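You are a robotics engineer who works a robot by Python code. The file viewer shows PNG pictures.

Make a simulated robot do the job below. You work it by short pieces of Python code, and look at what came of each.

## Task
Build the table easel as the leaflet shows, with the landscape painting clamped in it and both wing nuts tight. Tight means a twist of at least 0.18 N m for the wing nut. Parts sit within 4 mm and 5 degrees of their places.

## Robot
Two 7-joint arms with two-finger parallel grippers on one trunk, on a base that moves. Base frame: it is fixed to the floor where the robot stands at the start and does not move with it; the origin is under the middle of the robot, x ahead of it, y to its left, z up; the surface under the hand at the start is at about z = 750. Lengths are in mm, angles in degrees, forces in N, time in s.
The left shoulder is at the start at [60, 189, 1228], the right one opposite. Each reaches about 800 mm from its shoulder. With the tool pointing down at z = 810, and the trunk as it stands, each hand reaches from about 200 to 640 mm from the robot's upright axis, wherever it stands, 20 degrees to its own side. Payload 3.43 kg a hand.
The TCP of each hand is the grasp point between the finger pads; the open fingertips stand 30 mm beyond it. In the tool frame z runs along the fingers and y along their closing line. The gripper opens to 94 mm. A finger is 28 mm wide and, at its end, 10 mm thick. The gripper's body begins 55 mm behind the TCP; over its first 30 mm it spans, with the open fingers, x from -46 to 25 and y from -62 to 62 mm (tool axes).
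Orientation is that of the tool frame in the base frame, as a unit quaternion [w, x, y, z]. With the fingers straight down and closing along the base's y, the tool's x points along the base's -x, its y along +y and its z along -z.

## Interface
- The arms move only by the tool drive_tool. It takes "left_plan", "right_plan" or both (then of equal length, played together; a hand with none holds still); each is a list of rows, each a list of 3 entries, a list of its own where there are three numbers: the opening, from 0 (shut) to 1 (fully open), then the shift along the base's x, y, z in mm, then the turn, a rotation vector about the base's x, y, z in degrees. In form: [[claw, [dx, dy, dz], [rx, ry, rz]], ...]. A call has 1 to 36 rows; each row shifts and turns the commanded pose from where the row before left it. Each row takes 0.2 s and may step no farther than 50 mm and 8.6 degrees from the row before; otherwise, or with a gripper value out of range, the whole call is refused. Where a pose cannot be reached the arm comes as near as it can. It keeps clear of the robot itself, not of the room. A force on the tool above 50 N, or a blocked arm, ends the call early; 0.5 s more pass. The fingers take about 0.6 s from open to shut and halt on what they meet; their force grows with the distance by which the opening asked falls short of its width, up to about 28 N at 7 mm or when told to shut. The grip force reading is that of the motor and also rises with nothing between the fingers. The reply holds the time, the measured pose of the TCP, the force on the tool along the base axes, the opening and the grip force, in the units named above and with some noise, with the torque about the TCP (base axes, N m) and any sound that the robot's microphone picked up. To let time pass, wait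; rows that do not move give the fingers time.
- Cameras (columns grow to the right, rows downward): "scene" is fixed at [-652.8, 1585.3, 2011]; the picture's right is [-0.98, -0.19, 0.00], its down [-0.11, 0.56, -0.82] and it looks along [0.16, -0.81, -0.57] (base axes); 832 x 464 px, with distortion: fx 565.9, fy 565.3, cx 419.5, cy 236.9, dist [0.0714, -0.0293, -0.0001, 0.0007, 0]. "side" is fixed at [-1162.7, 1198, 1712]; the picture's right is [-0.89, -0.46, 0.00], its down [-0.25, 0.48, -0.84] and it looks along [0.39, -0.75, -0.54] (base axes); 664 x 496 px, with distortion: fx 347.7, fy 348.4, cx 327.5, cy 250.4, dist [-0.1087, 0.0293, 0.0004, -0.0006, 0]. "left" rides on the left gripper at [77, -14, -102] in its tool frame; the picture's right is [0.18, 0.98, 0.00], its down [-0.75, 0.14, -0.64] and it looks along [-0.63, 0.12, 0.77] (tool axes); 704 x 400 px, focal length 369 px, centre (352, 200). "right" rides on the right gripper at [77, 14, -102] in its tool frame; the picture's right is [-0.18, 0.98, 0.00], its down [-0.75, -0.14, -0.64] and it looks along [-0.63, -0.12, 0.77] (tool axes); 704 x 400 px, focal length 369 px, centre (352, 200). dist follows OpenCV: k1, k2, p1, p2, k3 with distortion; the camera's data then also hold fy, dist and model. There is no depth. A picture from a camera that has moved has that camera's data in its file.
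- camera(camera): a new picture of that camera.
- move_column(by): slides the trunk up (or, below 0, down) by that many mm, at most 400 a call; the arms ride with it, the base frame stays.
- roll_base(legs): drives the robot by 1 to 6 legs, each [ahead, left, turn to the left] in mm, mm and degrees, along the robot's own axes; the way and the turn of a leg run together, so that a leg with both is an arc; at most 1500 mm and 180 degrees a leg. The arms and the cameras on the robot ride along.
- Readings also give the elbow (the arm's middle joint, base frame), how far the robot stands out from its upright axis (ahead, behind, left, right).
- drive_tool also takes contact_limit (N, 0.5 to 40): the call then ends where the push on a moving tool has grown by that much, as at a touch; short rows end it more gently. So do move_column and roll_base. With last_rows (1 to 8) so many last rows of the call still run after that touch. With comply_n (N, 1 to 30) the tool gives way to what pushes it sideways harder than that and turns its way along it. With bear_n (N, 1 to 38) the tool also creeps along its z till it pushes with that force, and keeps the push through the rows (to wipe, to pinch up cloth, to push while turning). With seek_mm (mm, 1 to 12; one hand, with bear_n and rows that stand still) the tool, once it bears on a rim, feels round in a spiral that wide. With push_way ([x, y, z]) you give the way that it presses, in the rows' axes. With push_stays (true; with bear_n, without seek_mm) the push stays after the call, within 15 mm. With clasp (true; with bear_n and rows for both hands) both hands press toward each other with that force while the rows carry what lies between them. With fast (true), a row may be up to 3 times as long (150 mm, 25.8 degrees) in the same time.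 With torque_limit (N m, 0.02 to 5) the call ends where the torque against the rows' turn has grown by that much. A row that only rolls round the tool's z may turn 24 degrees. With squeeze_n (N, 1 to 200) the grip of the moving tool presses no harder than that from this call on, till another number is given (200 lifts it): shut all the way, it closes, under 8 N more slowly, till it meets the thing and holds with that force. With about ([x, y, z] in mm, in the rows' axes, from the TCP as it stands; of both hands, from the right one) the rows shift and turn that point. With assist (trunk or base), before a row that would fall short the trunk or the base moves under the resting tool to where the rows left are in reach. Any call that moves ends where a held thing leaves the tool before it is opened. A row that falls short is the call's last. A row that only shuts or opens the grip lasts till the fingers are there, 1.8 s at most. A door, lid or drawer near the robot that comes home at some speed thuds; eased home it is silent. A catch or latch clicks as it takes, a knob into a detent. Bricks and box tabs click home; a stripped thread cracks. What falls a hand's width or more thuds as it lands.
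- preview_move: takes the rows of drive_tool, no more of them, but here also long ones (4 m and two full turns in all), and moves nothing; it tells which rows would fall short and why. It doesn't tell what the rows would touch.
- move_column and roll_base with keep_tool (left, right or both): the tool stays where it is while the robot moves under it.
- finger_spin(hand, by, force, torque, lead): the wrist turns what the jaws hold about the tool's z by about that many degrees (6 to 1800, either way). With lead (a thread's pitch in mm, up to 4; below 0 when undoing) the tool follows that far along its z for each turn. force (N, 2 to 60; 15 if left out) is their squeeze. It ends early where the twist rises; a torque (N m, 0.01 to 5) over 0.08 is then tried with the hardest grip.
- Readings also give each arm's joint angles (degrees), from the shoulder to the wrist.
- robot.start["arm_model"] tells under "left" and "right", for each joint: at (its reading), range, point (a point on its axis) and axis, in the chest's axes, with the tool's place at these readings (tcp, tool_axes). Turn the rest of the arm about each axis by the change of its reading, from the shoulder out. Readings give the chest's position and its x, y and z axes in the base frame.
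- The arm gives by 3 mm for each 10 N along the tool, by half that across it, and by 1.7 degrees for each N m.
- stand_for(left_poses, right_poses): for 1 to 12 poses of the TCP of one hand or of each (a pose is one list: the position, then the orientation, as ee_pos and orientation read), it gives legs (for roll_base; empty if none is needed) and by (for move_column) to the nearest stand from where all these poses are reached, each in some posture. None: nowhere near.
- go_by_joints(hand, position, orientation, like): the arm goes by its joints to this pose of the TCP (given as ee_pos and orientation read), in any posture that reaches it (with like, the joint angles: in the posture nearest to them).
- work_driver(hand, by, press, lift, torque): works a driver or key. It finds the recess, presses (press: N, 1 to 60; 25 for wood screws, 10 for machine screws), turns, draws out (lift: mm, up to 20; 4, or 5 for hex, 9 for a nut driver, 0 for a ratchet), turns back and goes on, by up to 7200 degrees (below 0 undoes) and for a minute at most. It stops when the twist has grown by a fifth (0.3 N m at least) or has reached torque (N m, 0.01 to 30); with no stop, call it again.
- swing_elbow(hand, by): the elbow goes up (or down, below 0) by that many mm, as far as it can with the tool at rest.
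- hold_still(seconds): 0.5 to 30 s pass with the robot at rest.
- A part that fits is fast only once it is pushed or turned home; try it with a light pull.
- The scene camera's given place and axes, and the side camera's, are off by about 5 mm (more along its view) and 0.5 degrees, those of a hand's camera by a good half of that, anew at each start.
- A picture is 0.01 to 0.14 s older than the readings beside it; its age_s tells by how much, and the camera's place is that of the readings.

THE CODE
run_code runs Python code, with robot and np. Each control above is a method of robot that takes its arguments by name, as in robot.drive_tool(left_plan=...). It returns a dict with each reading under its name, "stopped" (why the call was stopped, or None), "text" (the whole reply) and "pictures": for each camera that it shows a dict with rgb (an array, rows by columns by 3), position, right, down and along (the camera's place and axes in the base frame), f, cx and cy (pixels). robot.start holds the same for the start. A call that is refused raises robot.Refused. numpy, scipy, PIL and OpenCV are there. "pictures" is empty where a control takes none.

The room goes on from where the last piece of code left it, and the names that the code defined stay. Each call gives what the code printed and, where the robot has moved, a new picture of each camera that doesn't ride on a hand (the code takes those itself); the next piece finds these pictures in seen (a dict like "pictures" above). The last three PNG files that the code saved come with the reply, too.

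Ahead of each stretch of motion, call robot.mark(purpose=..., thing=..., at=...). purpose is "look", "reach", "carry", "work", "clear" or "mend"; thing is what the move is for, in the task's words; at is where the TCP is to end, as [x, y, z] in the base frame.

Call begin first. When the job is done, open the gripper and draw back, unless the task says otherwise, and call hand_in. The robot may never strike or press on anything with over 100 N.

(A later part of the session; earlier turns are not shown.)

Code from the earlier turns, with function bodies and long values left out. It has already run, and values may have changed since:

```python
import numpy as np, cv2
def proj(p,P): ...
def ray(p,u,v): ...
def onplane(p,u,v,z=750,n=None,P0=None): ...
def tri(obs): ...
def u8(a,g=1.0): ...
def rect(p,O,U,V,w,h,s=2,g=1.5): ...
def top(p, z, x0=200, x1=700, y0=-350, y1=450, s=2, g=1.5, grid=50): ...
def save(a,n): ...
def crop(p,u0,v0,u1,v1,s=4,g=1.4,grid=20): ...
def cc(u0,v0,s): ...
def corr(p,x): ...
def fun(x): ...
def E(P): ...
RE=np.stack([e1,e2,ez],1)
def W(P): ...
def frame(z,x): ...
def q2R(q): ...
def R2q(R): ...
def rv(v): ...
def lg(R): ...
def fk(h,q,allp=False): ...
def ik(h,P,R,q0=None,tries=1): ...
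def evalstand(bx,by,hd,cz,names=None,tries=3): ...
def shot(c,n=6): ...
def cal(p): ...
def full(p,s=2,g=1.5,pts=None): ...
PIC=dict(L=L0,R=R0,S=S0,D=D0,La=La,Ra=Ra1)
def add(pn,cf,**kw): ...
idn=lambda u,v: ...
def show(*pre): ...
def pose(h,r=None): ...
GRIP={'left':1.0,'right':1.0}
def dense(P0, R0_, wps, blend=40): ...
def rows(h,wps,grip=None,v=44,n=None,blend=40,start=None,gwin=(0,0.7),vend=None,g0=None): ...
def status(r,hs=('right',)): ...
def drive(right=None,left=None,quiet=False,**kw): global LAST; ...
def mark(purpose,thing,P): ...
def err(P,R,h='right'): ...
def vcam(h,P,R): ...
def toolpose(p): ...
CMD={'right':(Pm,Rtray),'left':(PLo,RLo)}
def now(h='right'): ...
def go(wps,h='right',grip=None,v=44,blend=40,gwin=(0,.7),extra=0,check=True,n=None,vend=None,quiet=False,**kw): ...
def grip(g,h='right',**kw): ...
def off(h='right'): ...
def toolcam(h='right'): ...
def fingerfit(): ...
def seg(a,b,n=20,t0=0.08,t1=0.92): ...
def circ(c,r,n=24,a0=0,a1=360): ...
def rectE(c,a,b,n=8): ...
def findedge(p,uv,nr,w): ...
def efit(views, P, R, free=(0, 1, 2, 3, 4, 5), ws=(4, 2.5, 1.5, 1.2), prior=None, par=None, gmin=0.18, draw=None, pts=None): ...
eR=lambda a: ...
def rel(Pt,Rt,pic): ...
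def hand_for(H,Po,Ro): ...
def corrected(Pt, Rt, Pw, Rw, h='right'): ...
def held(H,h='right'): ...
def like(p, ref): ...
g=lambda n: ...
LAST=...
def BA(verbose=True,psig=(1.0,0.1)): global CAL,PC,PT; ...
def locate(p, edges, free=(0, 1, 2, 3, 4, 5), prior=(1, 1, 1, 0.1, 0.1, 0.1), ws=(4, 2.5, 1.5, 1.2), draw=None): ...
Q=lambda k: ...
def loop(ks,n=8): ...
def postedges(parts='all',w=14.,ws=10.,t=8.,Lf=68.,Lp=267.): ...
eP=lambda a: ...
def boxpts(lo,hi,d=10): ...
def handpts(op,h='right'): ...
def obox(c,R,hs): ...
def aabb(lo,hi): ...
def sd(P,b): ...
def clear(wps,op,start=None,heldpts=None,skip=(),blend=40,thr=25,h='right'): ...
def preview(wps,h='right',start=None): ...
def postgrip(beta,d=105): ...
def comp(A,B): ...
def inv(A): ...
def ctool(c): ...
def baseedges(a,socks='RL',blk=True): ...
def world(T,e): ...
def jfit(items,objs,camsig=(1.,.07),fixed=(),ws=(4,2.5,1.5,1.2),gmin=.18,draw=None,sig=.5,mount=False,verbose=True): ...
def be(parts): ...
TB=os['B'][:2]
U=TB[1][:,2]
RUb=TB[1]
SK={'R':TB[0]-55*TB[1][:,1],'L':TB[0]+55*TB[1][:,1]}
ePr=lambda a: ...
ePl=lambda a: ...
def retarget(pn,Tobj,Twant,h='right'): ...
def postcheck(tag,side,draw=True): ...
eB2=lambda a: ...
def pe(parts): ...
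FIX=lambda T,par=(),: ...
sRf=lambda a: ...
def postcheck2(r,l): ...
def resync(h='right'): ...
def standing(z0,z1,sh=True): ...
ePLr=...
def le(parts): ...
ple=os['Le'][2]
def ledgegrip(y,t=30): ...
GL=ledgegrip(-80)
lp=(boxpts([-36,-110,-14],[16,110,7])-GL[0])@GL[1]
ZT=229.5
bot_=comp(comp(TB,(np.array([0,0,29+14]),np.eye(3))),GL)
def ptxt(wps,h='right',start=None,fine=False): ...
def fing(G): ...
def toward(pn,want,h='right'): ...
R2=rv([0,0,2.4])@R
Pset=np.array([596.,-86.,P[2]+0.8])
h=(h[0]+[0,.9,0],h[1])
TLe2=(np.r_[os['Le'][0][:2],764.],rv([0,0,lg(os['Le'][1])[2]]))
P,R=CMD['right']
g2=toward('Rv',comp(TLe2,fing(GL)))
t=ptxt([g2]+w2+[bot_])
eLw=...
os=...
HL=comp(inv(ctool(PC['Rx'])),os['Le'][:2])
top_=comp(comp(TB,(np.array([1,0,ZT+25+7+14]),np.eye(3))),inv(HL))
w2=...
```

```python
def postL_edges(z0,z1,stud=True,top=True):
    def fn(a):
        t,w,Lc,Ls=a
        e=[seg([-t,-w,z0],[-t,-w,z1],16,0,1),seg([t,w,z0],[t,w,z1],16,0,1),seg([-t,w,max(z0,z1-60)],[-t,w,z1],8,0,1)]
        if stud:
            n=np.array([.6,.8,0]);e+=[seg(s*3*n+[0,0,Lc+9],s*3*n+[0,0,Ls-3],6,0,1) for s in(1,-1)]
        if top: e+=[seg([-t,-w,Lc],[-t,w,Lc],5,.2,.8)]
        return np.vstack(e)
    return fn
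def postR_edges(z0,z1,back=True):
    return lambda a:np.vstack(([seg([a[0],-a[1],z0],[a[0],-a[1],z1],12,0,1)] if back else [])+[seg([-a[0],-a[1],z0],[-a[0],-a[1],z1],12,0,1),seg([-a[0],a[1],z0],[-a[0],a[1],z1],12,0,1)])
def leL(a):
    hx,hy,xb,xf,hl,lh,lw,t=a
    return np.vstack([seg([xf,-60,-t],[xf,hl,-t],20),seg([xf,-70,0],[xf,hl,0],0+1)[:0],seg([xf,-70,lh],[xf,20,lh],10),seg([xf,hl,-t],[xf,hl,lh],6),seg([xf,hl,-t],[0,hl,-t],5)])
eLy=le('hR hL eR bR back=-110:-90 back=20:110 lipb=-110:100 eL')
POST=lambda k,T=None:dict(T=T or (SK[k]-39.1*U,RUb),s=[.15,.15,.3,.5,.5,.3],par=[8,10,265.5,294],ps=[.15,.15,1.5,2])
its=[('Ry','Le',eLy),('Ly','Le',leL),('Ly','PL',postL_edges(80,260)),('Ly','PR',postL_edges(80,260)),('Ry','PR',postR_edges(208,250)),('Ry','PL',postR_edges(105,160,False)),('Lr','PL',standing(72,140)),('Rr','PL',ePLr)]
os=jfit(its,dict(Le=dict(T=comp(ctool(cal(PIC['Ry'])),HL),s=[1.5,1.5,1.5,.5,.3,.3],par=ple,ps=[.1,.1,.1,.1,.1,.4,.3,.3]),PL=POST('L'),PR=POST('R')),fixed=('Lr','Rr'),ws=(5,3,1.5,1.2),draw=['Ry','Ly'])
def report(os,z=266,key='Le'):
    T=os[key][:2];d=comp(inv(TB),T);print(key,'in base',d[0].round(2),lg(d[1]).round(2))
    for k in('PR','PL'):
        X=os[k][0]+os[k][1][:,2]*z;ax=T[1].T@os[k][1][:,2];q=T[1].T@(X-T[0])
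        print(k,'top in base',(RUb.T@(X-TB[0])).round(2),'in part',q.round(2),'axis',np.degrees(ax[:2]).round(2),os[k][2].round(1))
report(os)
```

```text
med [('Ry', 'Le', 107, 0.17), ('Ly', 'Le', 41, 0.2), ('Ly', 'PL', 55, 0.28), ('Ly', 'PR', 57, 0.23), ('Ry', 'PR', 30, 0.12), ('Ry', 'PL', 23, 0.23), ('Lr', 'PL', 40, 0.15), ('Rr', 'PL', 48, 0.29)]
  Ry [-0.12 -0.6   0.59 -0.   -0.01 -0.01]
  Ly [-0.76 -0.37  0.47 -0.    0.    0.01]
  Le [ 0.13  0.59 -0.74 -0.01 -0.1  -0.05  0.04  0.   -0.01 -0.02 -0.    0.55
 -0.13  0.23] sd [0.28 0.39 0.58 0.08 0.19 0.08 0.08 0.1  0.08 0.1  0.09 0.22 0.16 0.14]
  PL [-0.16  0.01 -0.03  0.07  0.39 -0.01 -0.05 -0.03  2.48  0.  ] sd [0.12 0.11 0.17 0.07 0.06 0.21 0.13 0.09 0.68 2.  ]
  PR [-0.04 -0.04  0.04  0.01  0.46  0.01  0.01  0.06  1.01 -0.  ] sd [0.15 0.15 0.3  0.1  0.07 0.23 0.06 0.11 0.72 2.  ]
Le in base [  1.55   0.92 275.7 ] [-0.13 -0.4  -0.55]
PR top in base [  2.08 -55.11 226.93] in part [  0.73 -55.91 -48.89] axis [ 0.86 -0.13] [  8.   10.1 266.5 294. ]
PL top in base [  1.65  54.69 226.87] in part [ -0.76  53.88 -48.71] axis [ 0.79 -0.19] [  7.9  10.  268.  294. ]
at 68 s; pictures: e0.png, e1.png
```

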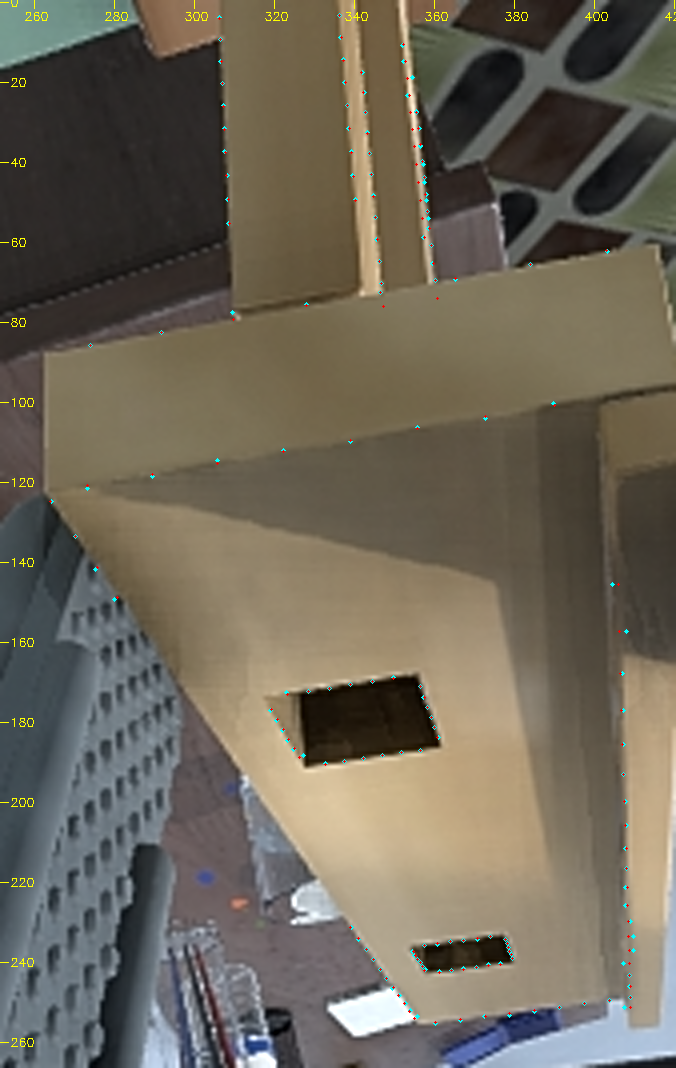

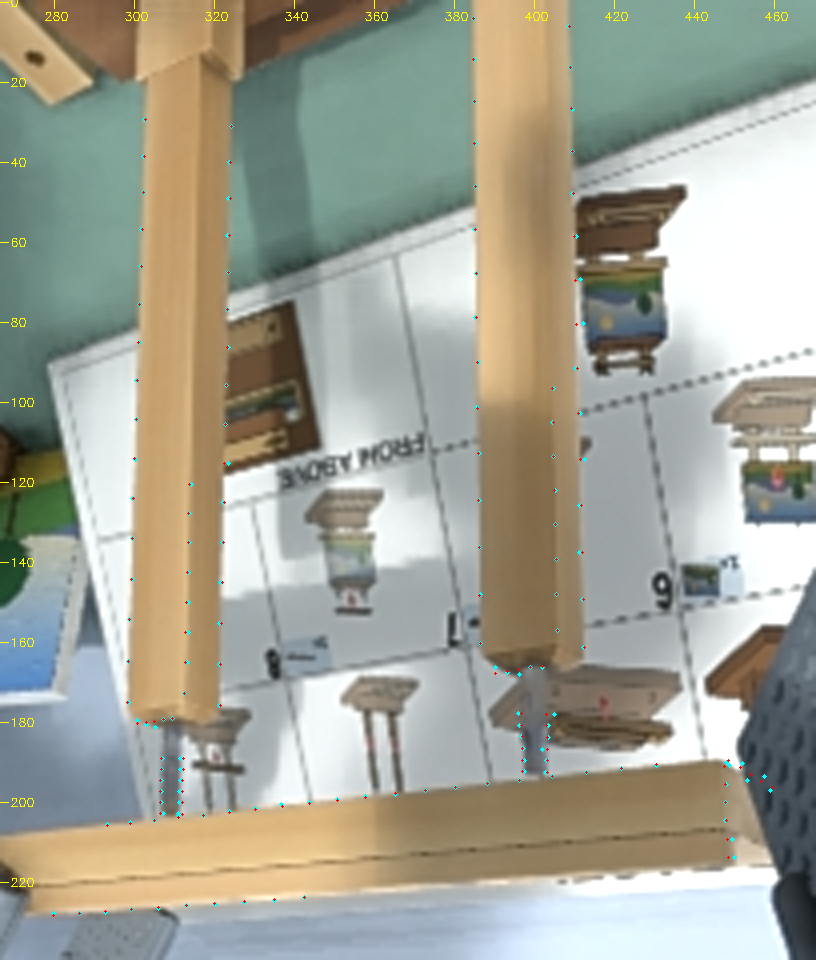

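```python
def postframe(os,z):
    A=os['PR'][0]+os['PR'][1][:,2]*(z+39.1);B=os['PL'][0]+os['PL'][1][:,2]*(z+39.1);ax=os['PR'][1][:,2]+os['PL'][1][:,2];ax/=np.linalg.norm(ax)
    y=B-A;y-=ax*(y@ax);y/=np.linalg.norm(y);return (A+B)/2,np.stack([np.cross(y,ax),y,ax],1)
POS=os;HL=comp(inv(ctool(PC['Ry'])),os['Le'][:2]);ple=os['Le'][2]
Tw=postframe(os,ZT+2.5+14);Pn,Rn=retarget('Ry',os['Le'][:2],Tw)
mark('work','ledge',Pn)
go([(Pn+Tw[1][:,2]*22,Rn,6),(Pn,Rn)],v=9,contact_limit=3,extra=1)
PIC['Rz']=shot('right',8);PIC['Lz']=shot('left',12)
save(crop(PIC['Rz'],240,0,460,280,s=4,g=1.7),'a.png');save(crop(PIC['Lz'],215,90,480,280,s=5,g=1.4),'b.png')
```

```text
t 70.8 stopped: None
right P [ 520.2  145.9 1091.9] z [-0.159  0.503 -0.85 ] x [-0.08  -0.864 -0.496] F [-0.4 -0.5 -1.2] T [-0.07 -0.01  0.  ] open 51.4 27.2 q [13.3, 16.4, 57.0, 91.9, -112.9, -35.0, 45.7]
chest z 1353.9 right joints allow a turn about the tool's z of: [140.0, -240.0]
at 71 s; pictures: scene, side, a.png, b.png
```

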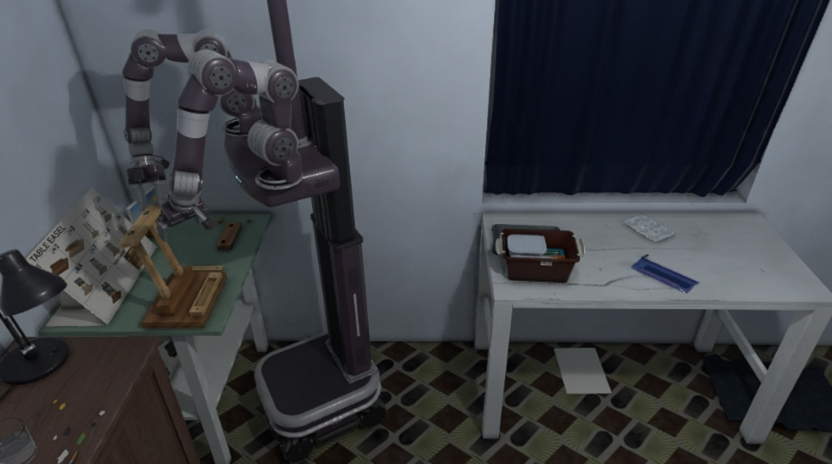

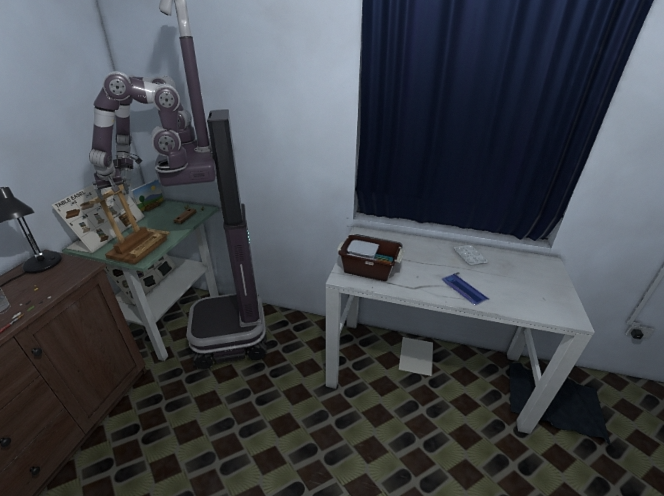

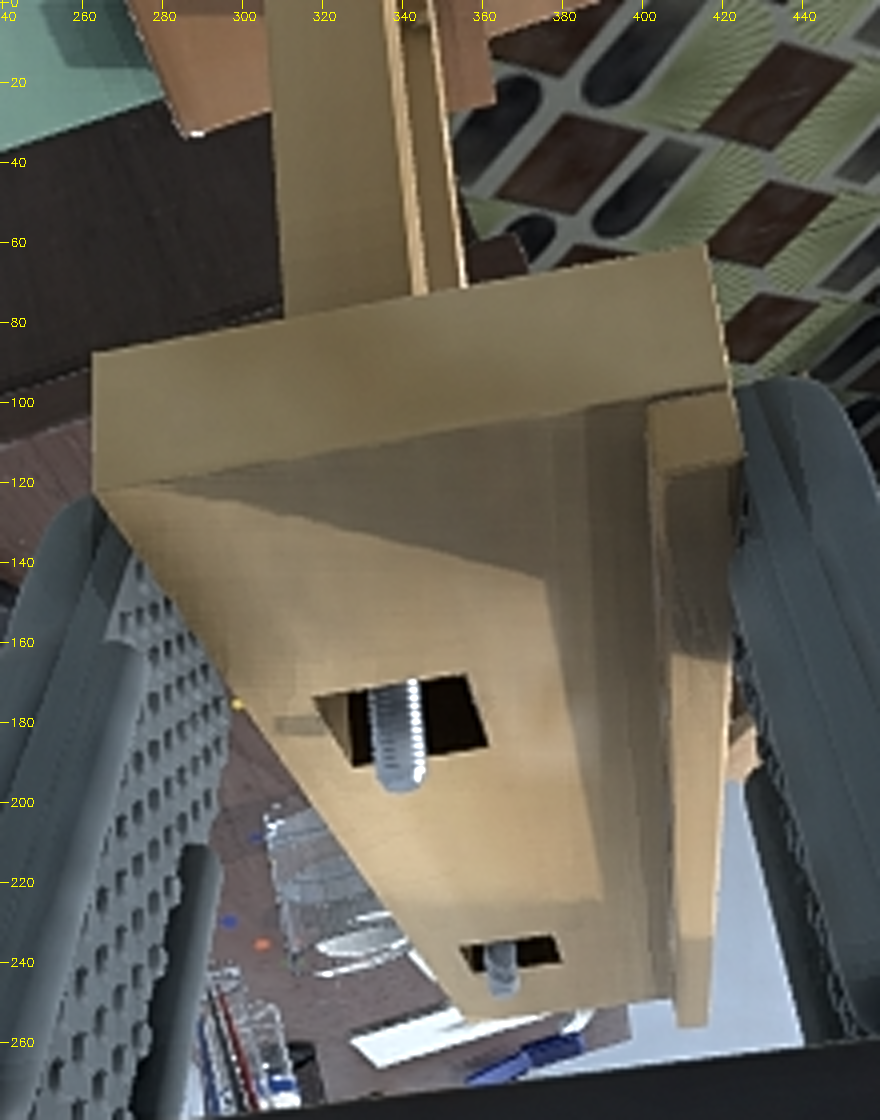

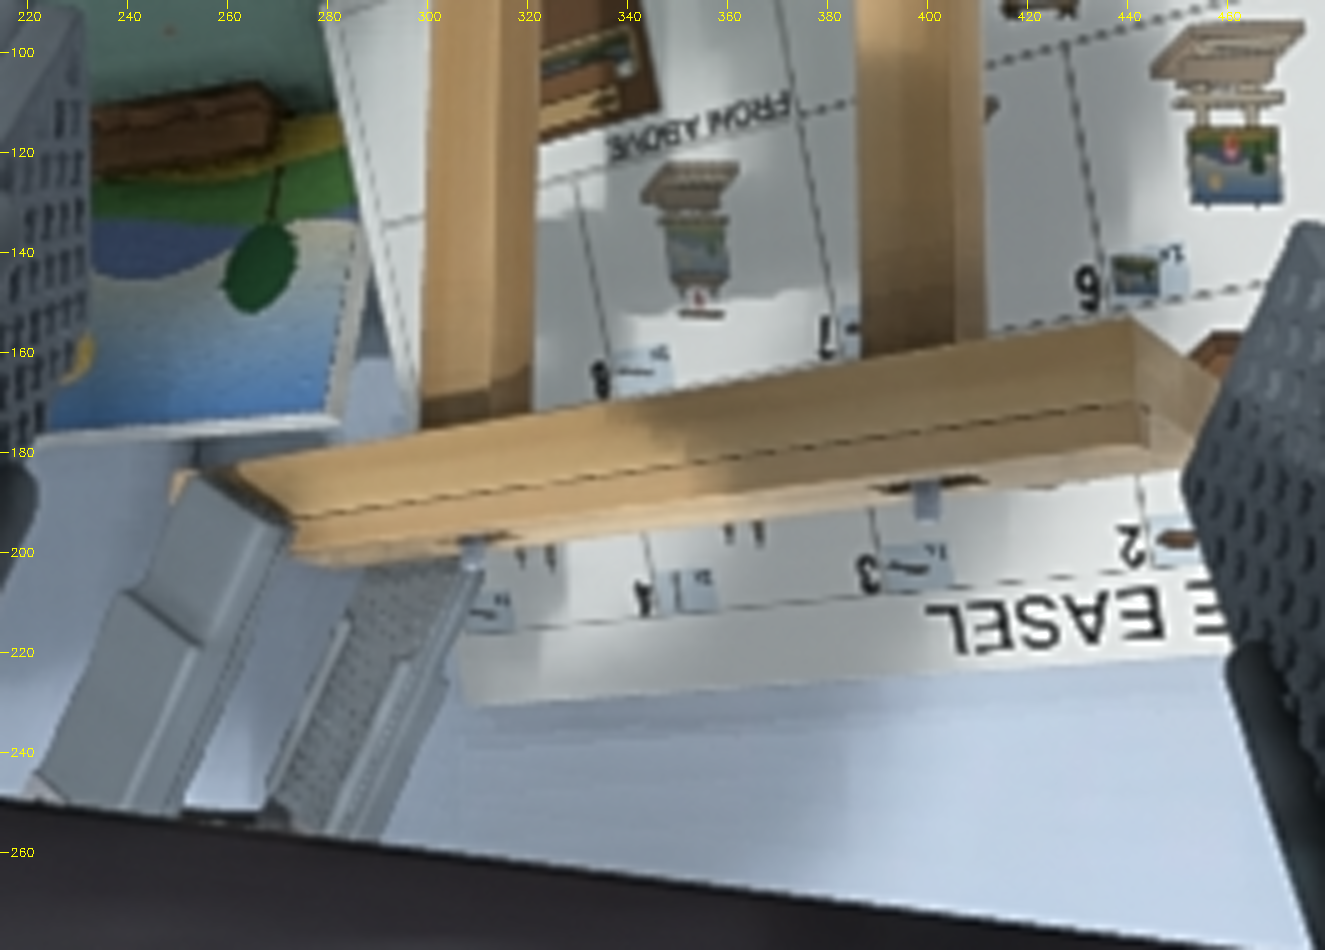

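```python
def studR(z0,z1,n=(1,0,0)): 
    n=np.array(n,float);return lambda a:np.vstack([seg(s*2.9*n+[0,0,z0],s*2.9*n+[0,0,z1],8,0,1) for s in(1,-1)])
its2=[('Rz','Le',eLy),('Lz','Le',leL),('Lz','Le',lambda a:rectE([0,55,0],a[0],a[1],4)),('Lz','PL',postL_edges(80,250,False,False)),('Lz','PR',postL_edges(80,250,False,False)),('Rz','PR',postR_edges(178,222)),('Rz','PL',postR_edges(75,130,False)),
 ('Rz','PR',studR(285,292)),('Rz','PL',studR(286,292)),('Lz','PL',studR(288,293,(.5,.87,0))),('Ly','PL',postL_edges(80,260)),('Ly','PR',postL_edges(80,260)),('Lr','PL',standing(72,140)),('Rr','PL',ePLr)]
os=jfit(its2,dict(Le=dict(T=comp(ctool(cal(PIC['Rz'])),HL),s=[.5,.5,.5,.2,.2,.2],par=ple,ps=[.1,.1,.1,.1,.1,.2,.2,.2]),PL=POST('L',POS['PL'][:2]),PR=POST('R',POS['PR'][:2])),fixed=('Lr','Rr'),ws=(4,2.5,1.5,1.2),draw=['Rz','Lz'])
report(os,268)
```

```text
med [('Rz', 'Le', 107, 0.19), ('Lz', 'Le', 41, 0.2), ('Lz', 'Le', 16, 0.17), ('Lz', 'PL', 37, 0.16), ('Lz', 'PR', 40, 0.18), ('Rz', 'PR', 30, 0.13), ('Rz', 'PL', 23, 0.54), ('Rz', 'PR', 16, 0.45), ('Rz', 'PL', 16, 0.59), ('Lz', 'PL', 16, 0.59), ('Ly', 'PL', 55, 0.28), ('Ly', 'PR', 57, 0.22), ('Lr', 'PL', 40, 0.15), ('Rr', 'PL', 48, 0.25)]
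  Rz [ 1.28 -0.48 -0.14 -0.01  0.06 -0.08]
  Lz [-0.34  0.9  -0.2  -0.04 -0.   -0.04]
  Ly [-0.32 -0.89 -0.02  0.02 -0.   -0.04]
  Le [-1.49 -0.33 -0.16 -0.04 -0.04  0.03  0.04 -0.01 -0.01 -0.01 -0.03 -0.06
 -0.02 -0.06] sd [0.19 0.26 0.42 0.08 0.14 0.07 0.08 0.1  0.08 0.09 0.09 0.17 0.13 0.11]
  PL [-0.3   0.06 -0.05 -0.04  0.21 -0.21 -0.13 -0.07  1.74  0.  ] sd [0.1  0.11 0.17 0.06 0.05 0.22 0.11 0.07 0.82 2.  ]
  PR [-0.1  -0.03  0.01  0.    0.15 -0.07 -0.03  0.07  0.22 -0.  ] sd [0.14 0.14 0.3  0.08 0.05 0.23 0.06 0.09 0.86 2.  ]
Le in base [  1.49  -0.77 246.76] [0.08 0.46 0.47]
PR top in base [  2.71 -55.15 228.94] in part [  0.91 -54.41 -17.73] axis [0.15 0.07] [  8.   10.1 265.7 294. ]
PL top in base [  2.32  54.92 228.82] in part [  1.44  55.66 -18.01] axis [0.14 0.05] [  7.9   9.9 267.2 294. ]
at 71 s; pictures: e0.png, e1.png
```

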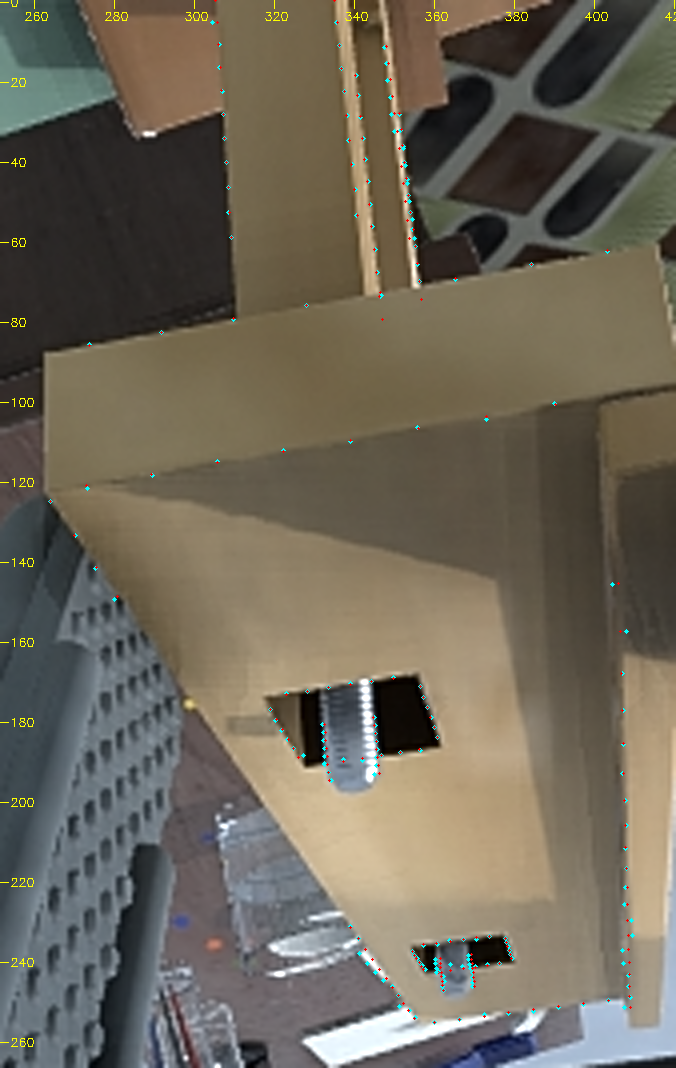

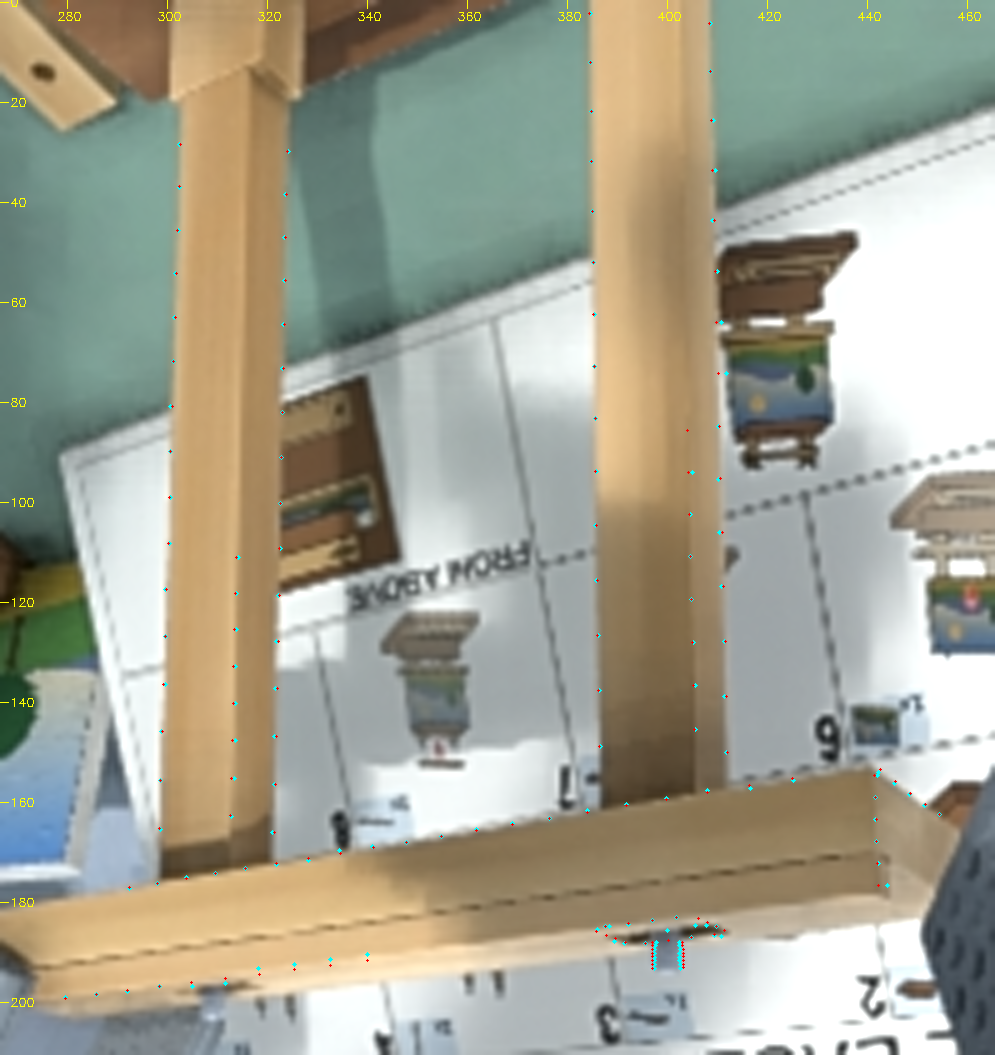

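```python
POS=os;HL=comp(inv(ctool(PC['Rz'])),os['Le'][:2])
Tw=postframe(os,ZT+2.3+14);Tw=(Tw[0]-Tw[1][:,0]*.2,Tw[1]);UP=Tw[1][:,2];Pn,Rn=retarget('Rz',os['Le'][:2],Tw)
pl=rows('right',[(Pn,Rn)],start=CMD['right'],n=2)+rows('right',[(Pn-22*UP,Rn)],start=(Pn,Rn),v=3.5)
mark('work','ledge',Pn-202*UP);Pstart=pose('right')[0]
r=drive(right=pl,contact_limit=3);CMD['right']=(Pn-22*UP,Rn)
if r['stopped']: resync()
print('went',(Pstart-pose('right')[0])@U)
PIC['R1']=shot('right',8);PIC['L1']=shot('left',8)
save(crop(PIC['R1'],240,0,460,280,s=4,g=1.7),'a.png');save(crop(PIC['L1'],215,90,480,280,s=5,g=1.4),'b.png')
```

```text
t 73.3 stopped: None
right P [ 516.5  146.8 1067.5] z [-0.163  0.508 -0.846] x [-0.092 -0.861 -0.499] F [-0.1  0.3 -1.9] T [-0.11 -0.01 -0.02] open 51.4 26.7 q [13.2, 19.6, 59.7, 88.7, -109.3, -34.3, 41.9]
chest z 1353.9 right joints allow a turn about the tool's z of: [150.0, -230.0]
went 24.691893409389277
at 73 s; pictures: scene, side, a.png, b.png
```

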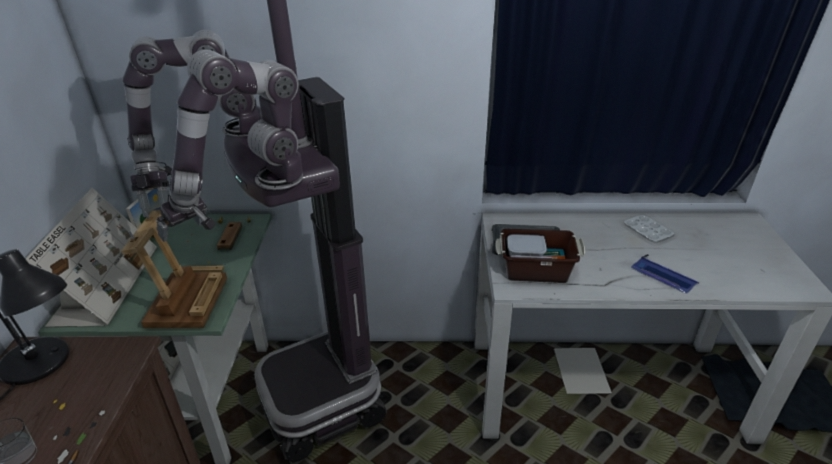

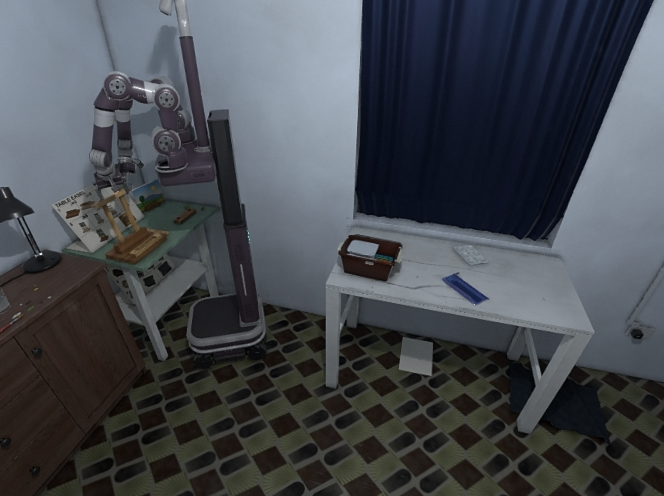

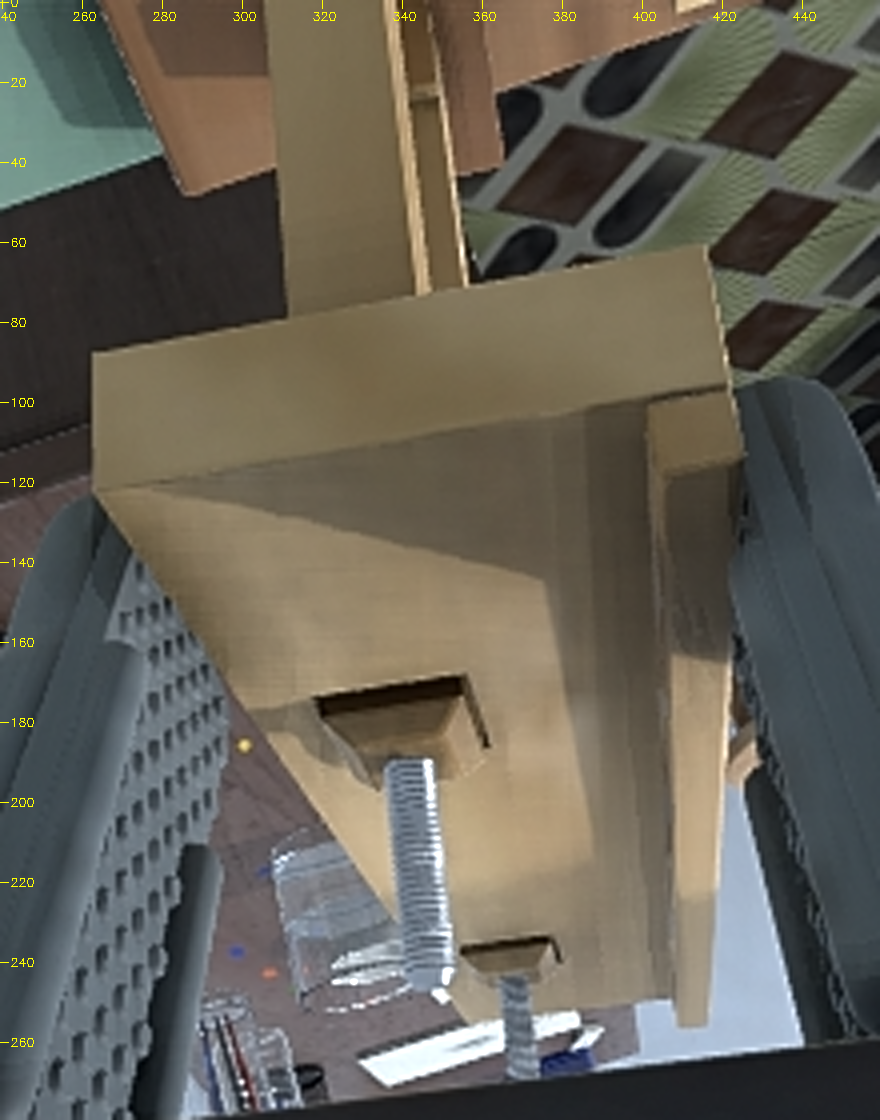

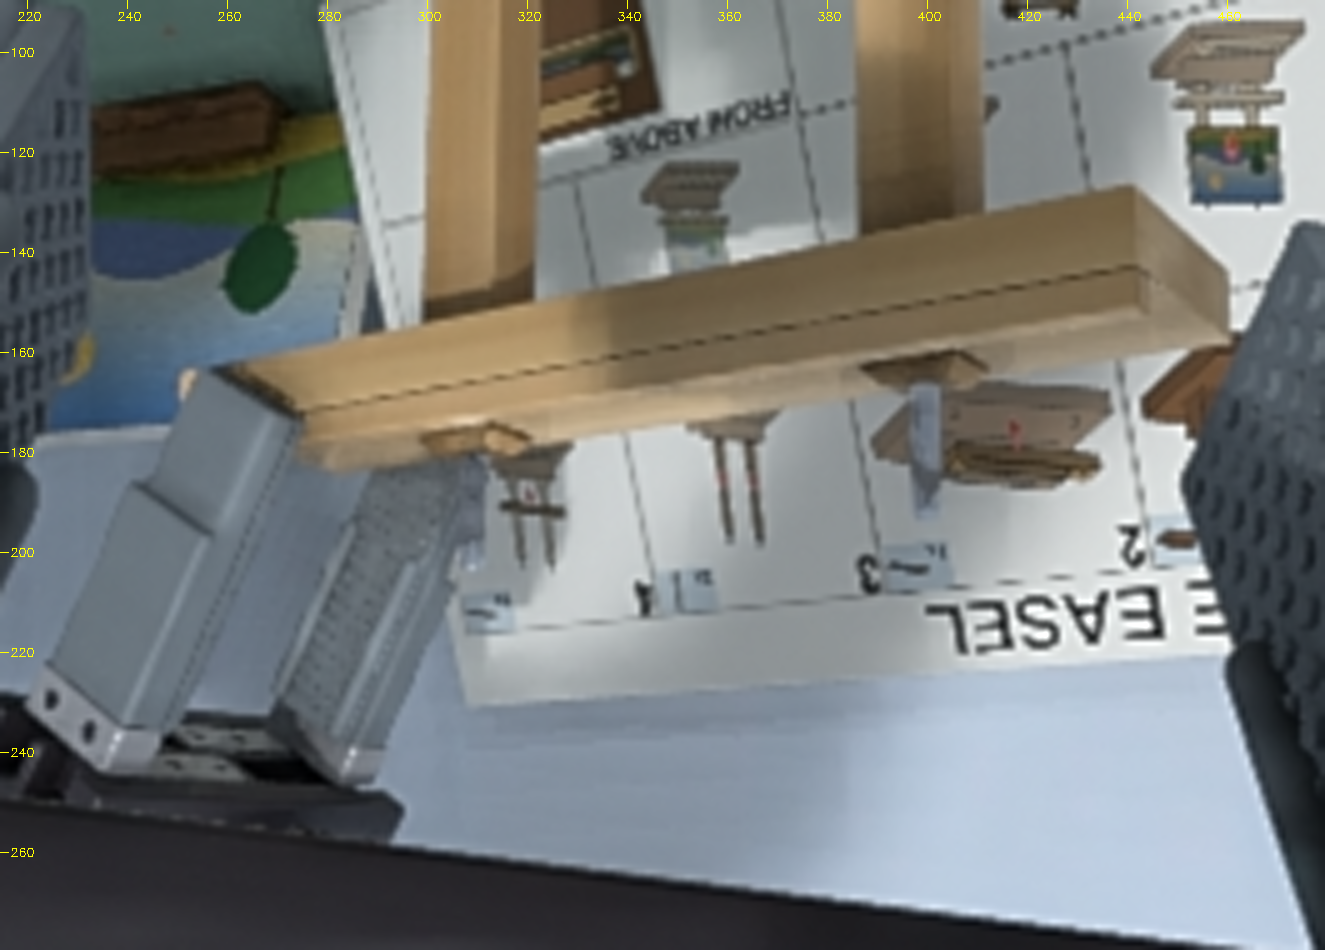

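```python
P,R=CMD['right'];Pstart=pose('right')[0]
pl=rows('right',[(P-174*UP,R)],start=(P,R),v=12)+[[GRIP['right'],(RE@(-2.5*UP)).tolist(),[0,0,0]]]*5
print(robot.preview_move(right_plan=pl)['text'])
r=drive(right=pl,contact_limit=6);CMD['right']=(P-186.5*UP,R)
if r['stopped']: resync()
print('went',(Pstart-pose('right')[0])@U)
PIC['R2']=shot('right',8);PIC['L2']=shot('left',8)
save(full(PIC['R2'],g=1.7),'a.png');save(crop(PIC['L2'],215,0,480,220,s=5,g=1.4),'b.png')
```

```text
every row is in reach
t 82.0 stopped: stopped in row 22 (right hand): the force on the tool changed by as much as was asked; the commanded pose now lies on the row's line, as far along as the tool got
right P [485.9 145.4 890.1] z [-0.154  0.507 -0.848] x [-0.094 -0.862 -0.499] F [ 0.8  0.4 -0.5] T [-0.08 -0.05 -0.05] open 51.4 26.7 q [11.2, 51.1, 72.8, 55.5, -89.4, -32.0, 20.9]
chest z 1351.2 right joints allow a turn about the tool's z of: [180.0, -210.0] stopped in row 22 (right hand): the force on the tool changed by as much as was asked; the commanded pose now lies on the row's line, as far along as the tool got
went 180.0169374889899
at 82 s; pictures: scene, side, a.png, b.png
```

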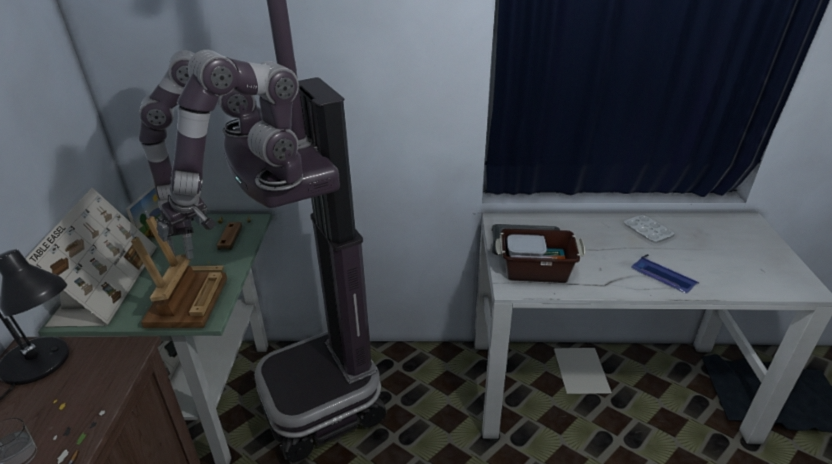

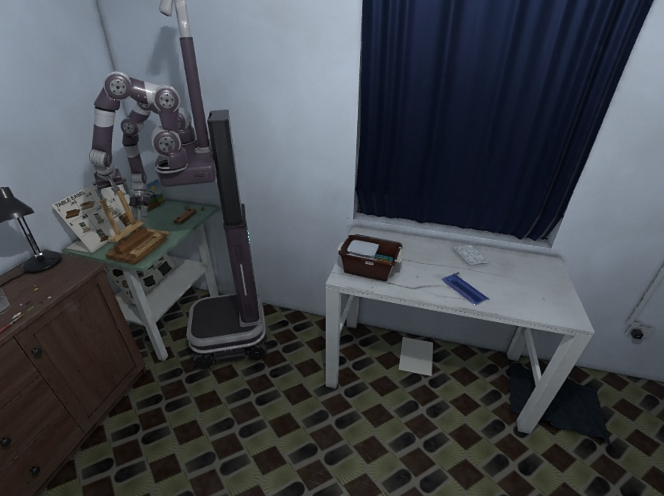

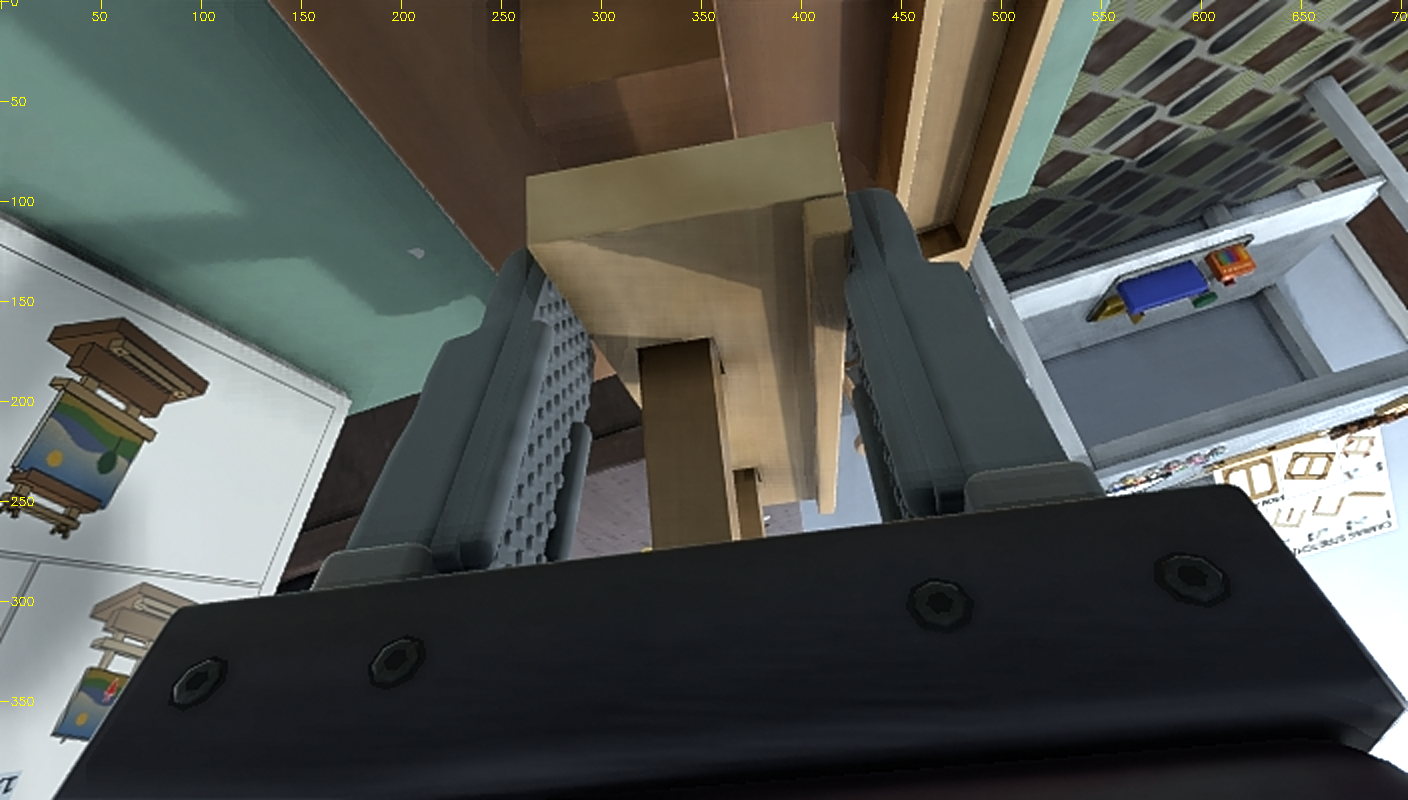

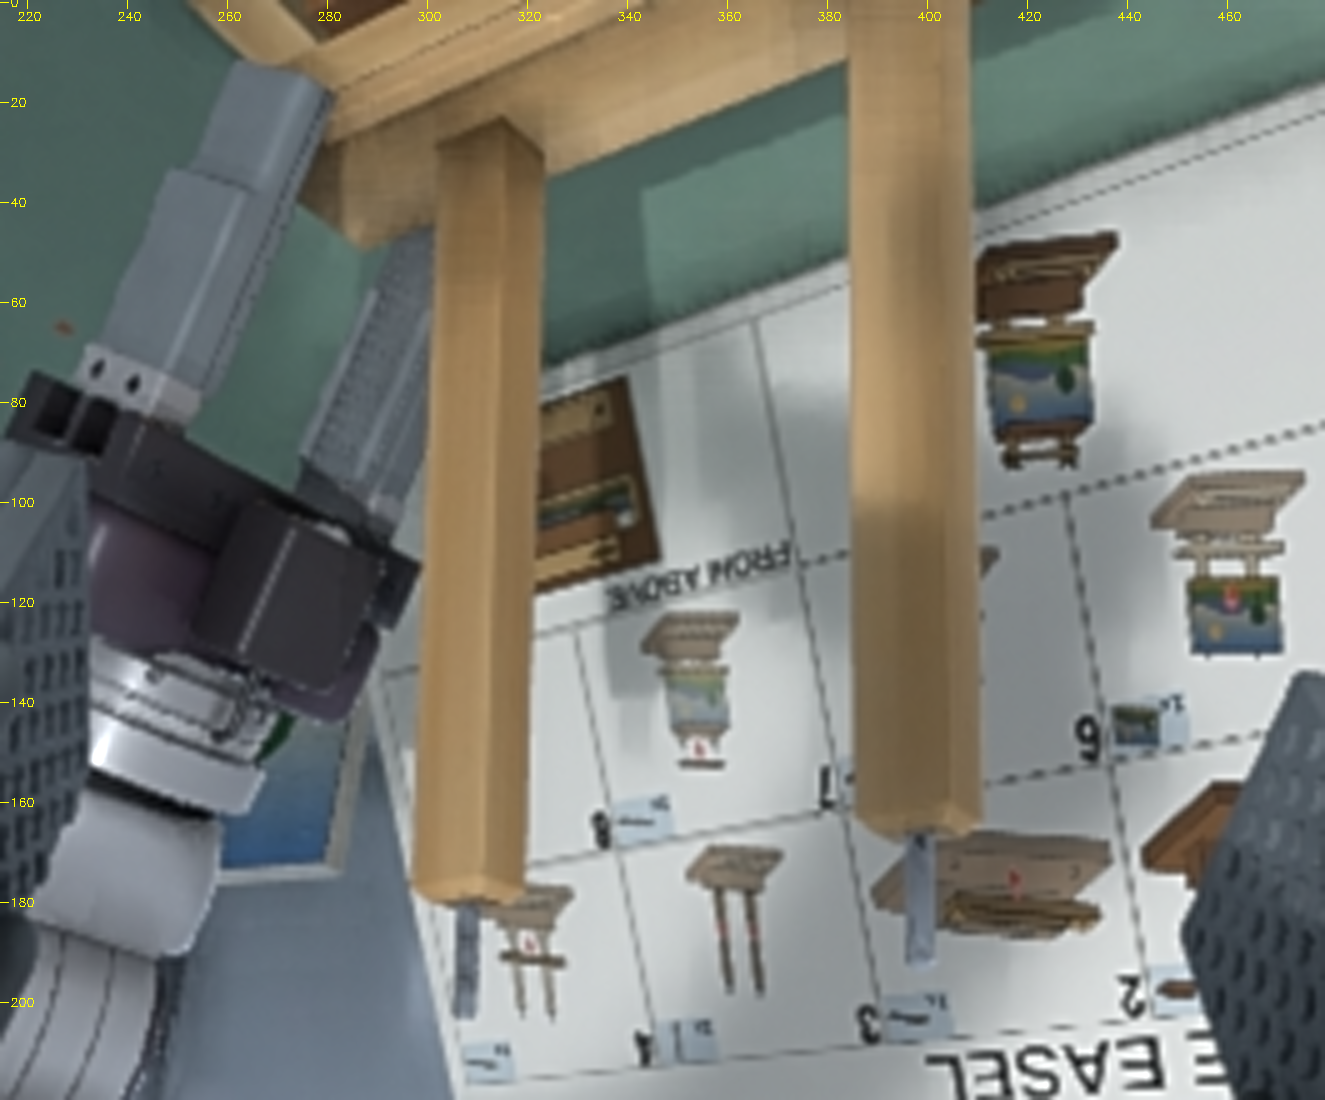

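```python
# painting frame: origin middle of the top edge (mid thickness); a: half width, height, half thickness
def pte(parts):
    def fn(a):
        w,h,t=a;e=[]
        for s in parts.split():
            k,_,rg=s.partition('=');r=list(map(float,rg.split(':'))) if rg else None
            if k in('tf','tb','bf'): y0,y1=r or(-w,w);x=t if k=='tb' else -t;z=-h if k=='bf' else 0;e.append(seg([x,y0,z],[x,y1,z],max(4,int((y1-y0)/8))))
            if k in('lf','lb','rf','rb'): z0,z1=r or(-h,0);y=w if k[0]=='l' else -w;x=t if k[1]=='b' else -t;e.append(seg([x,y,z0],[x,y,z1],max(4,int((z1-z0)/8))))
            if k in('tl','tr'): y=w if k=='tl' else -w;e.append(seg([-t,y,0],[t,y,0],5))
        return np.vstack(e)
    return fn
its=[('Ra','Pa',pte('tf=10:100 tb=15:100 lf lb=-120:0 tl bf=55:100')),('R','Pa',pte('bf=-100:-55 bf=55:100 lf=-150:-125 rf=-150:-125')),('L','Pa',pte('rf=-150:-50 bf=-100:-60 tf=-60:-45')),('Ly','Pa',pte('tf=-20:100 lf=-100:0 lb=-100:0 tl bf=60:100')),('Rc','Pa',pte('bf=55:100 lf=-150:-110')),('Rs','Pa',pte('bf=55:100 lf=-150:-130'))]
os=jfit(its,dict(Pa=dict(T=(np.array([739.5,-194.5,906.]),rv([0,0,-9.8])),s=[3,3,3,.05,1,.7],par=[100,148,7],ps=[2,3,1.5])),fixed=('Ra','R','L','Ly','Rc','Rs'),ws=(6,4,2,1.3),draw=['Ra','Ly'])
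TPa=os['Pa'][:2];ppa=os['Pa'][2];print(TPa[0],lg(TPa[1]),ppa)
save(crop(PIC['R1'],320,170,400,275,s=10,g=1.4),'a.png')
```

```text
med [('Ra', 'Pa', 64, 0.11), ('R', 'Pa', 18, 0.22), ('L', 'Pa', 10, 0.15), ('Ly', 'Pa', 48, 0.74), ('Rc', 'Pa', 10, 0.19), ('Rs', 'Pa', 8, 0.03)]
  Pa [-3.92  0.67  3.17  0.    0.16  0.15 -0.38  2.71  0.2 ] sd [0.53 0.25 0.51 0.05 0.25 0.13 0.24 0.63 0.16]
[ 735.75012627 -193.17006349  909.17036626] [ 0.01662385  0.15788363 -9.64934035] [ 99.62446698 150.71132103   7.19561701]
at 82 s; pictures: e0.png, e1.png, a.png
```

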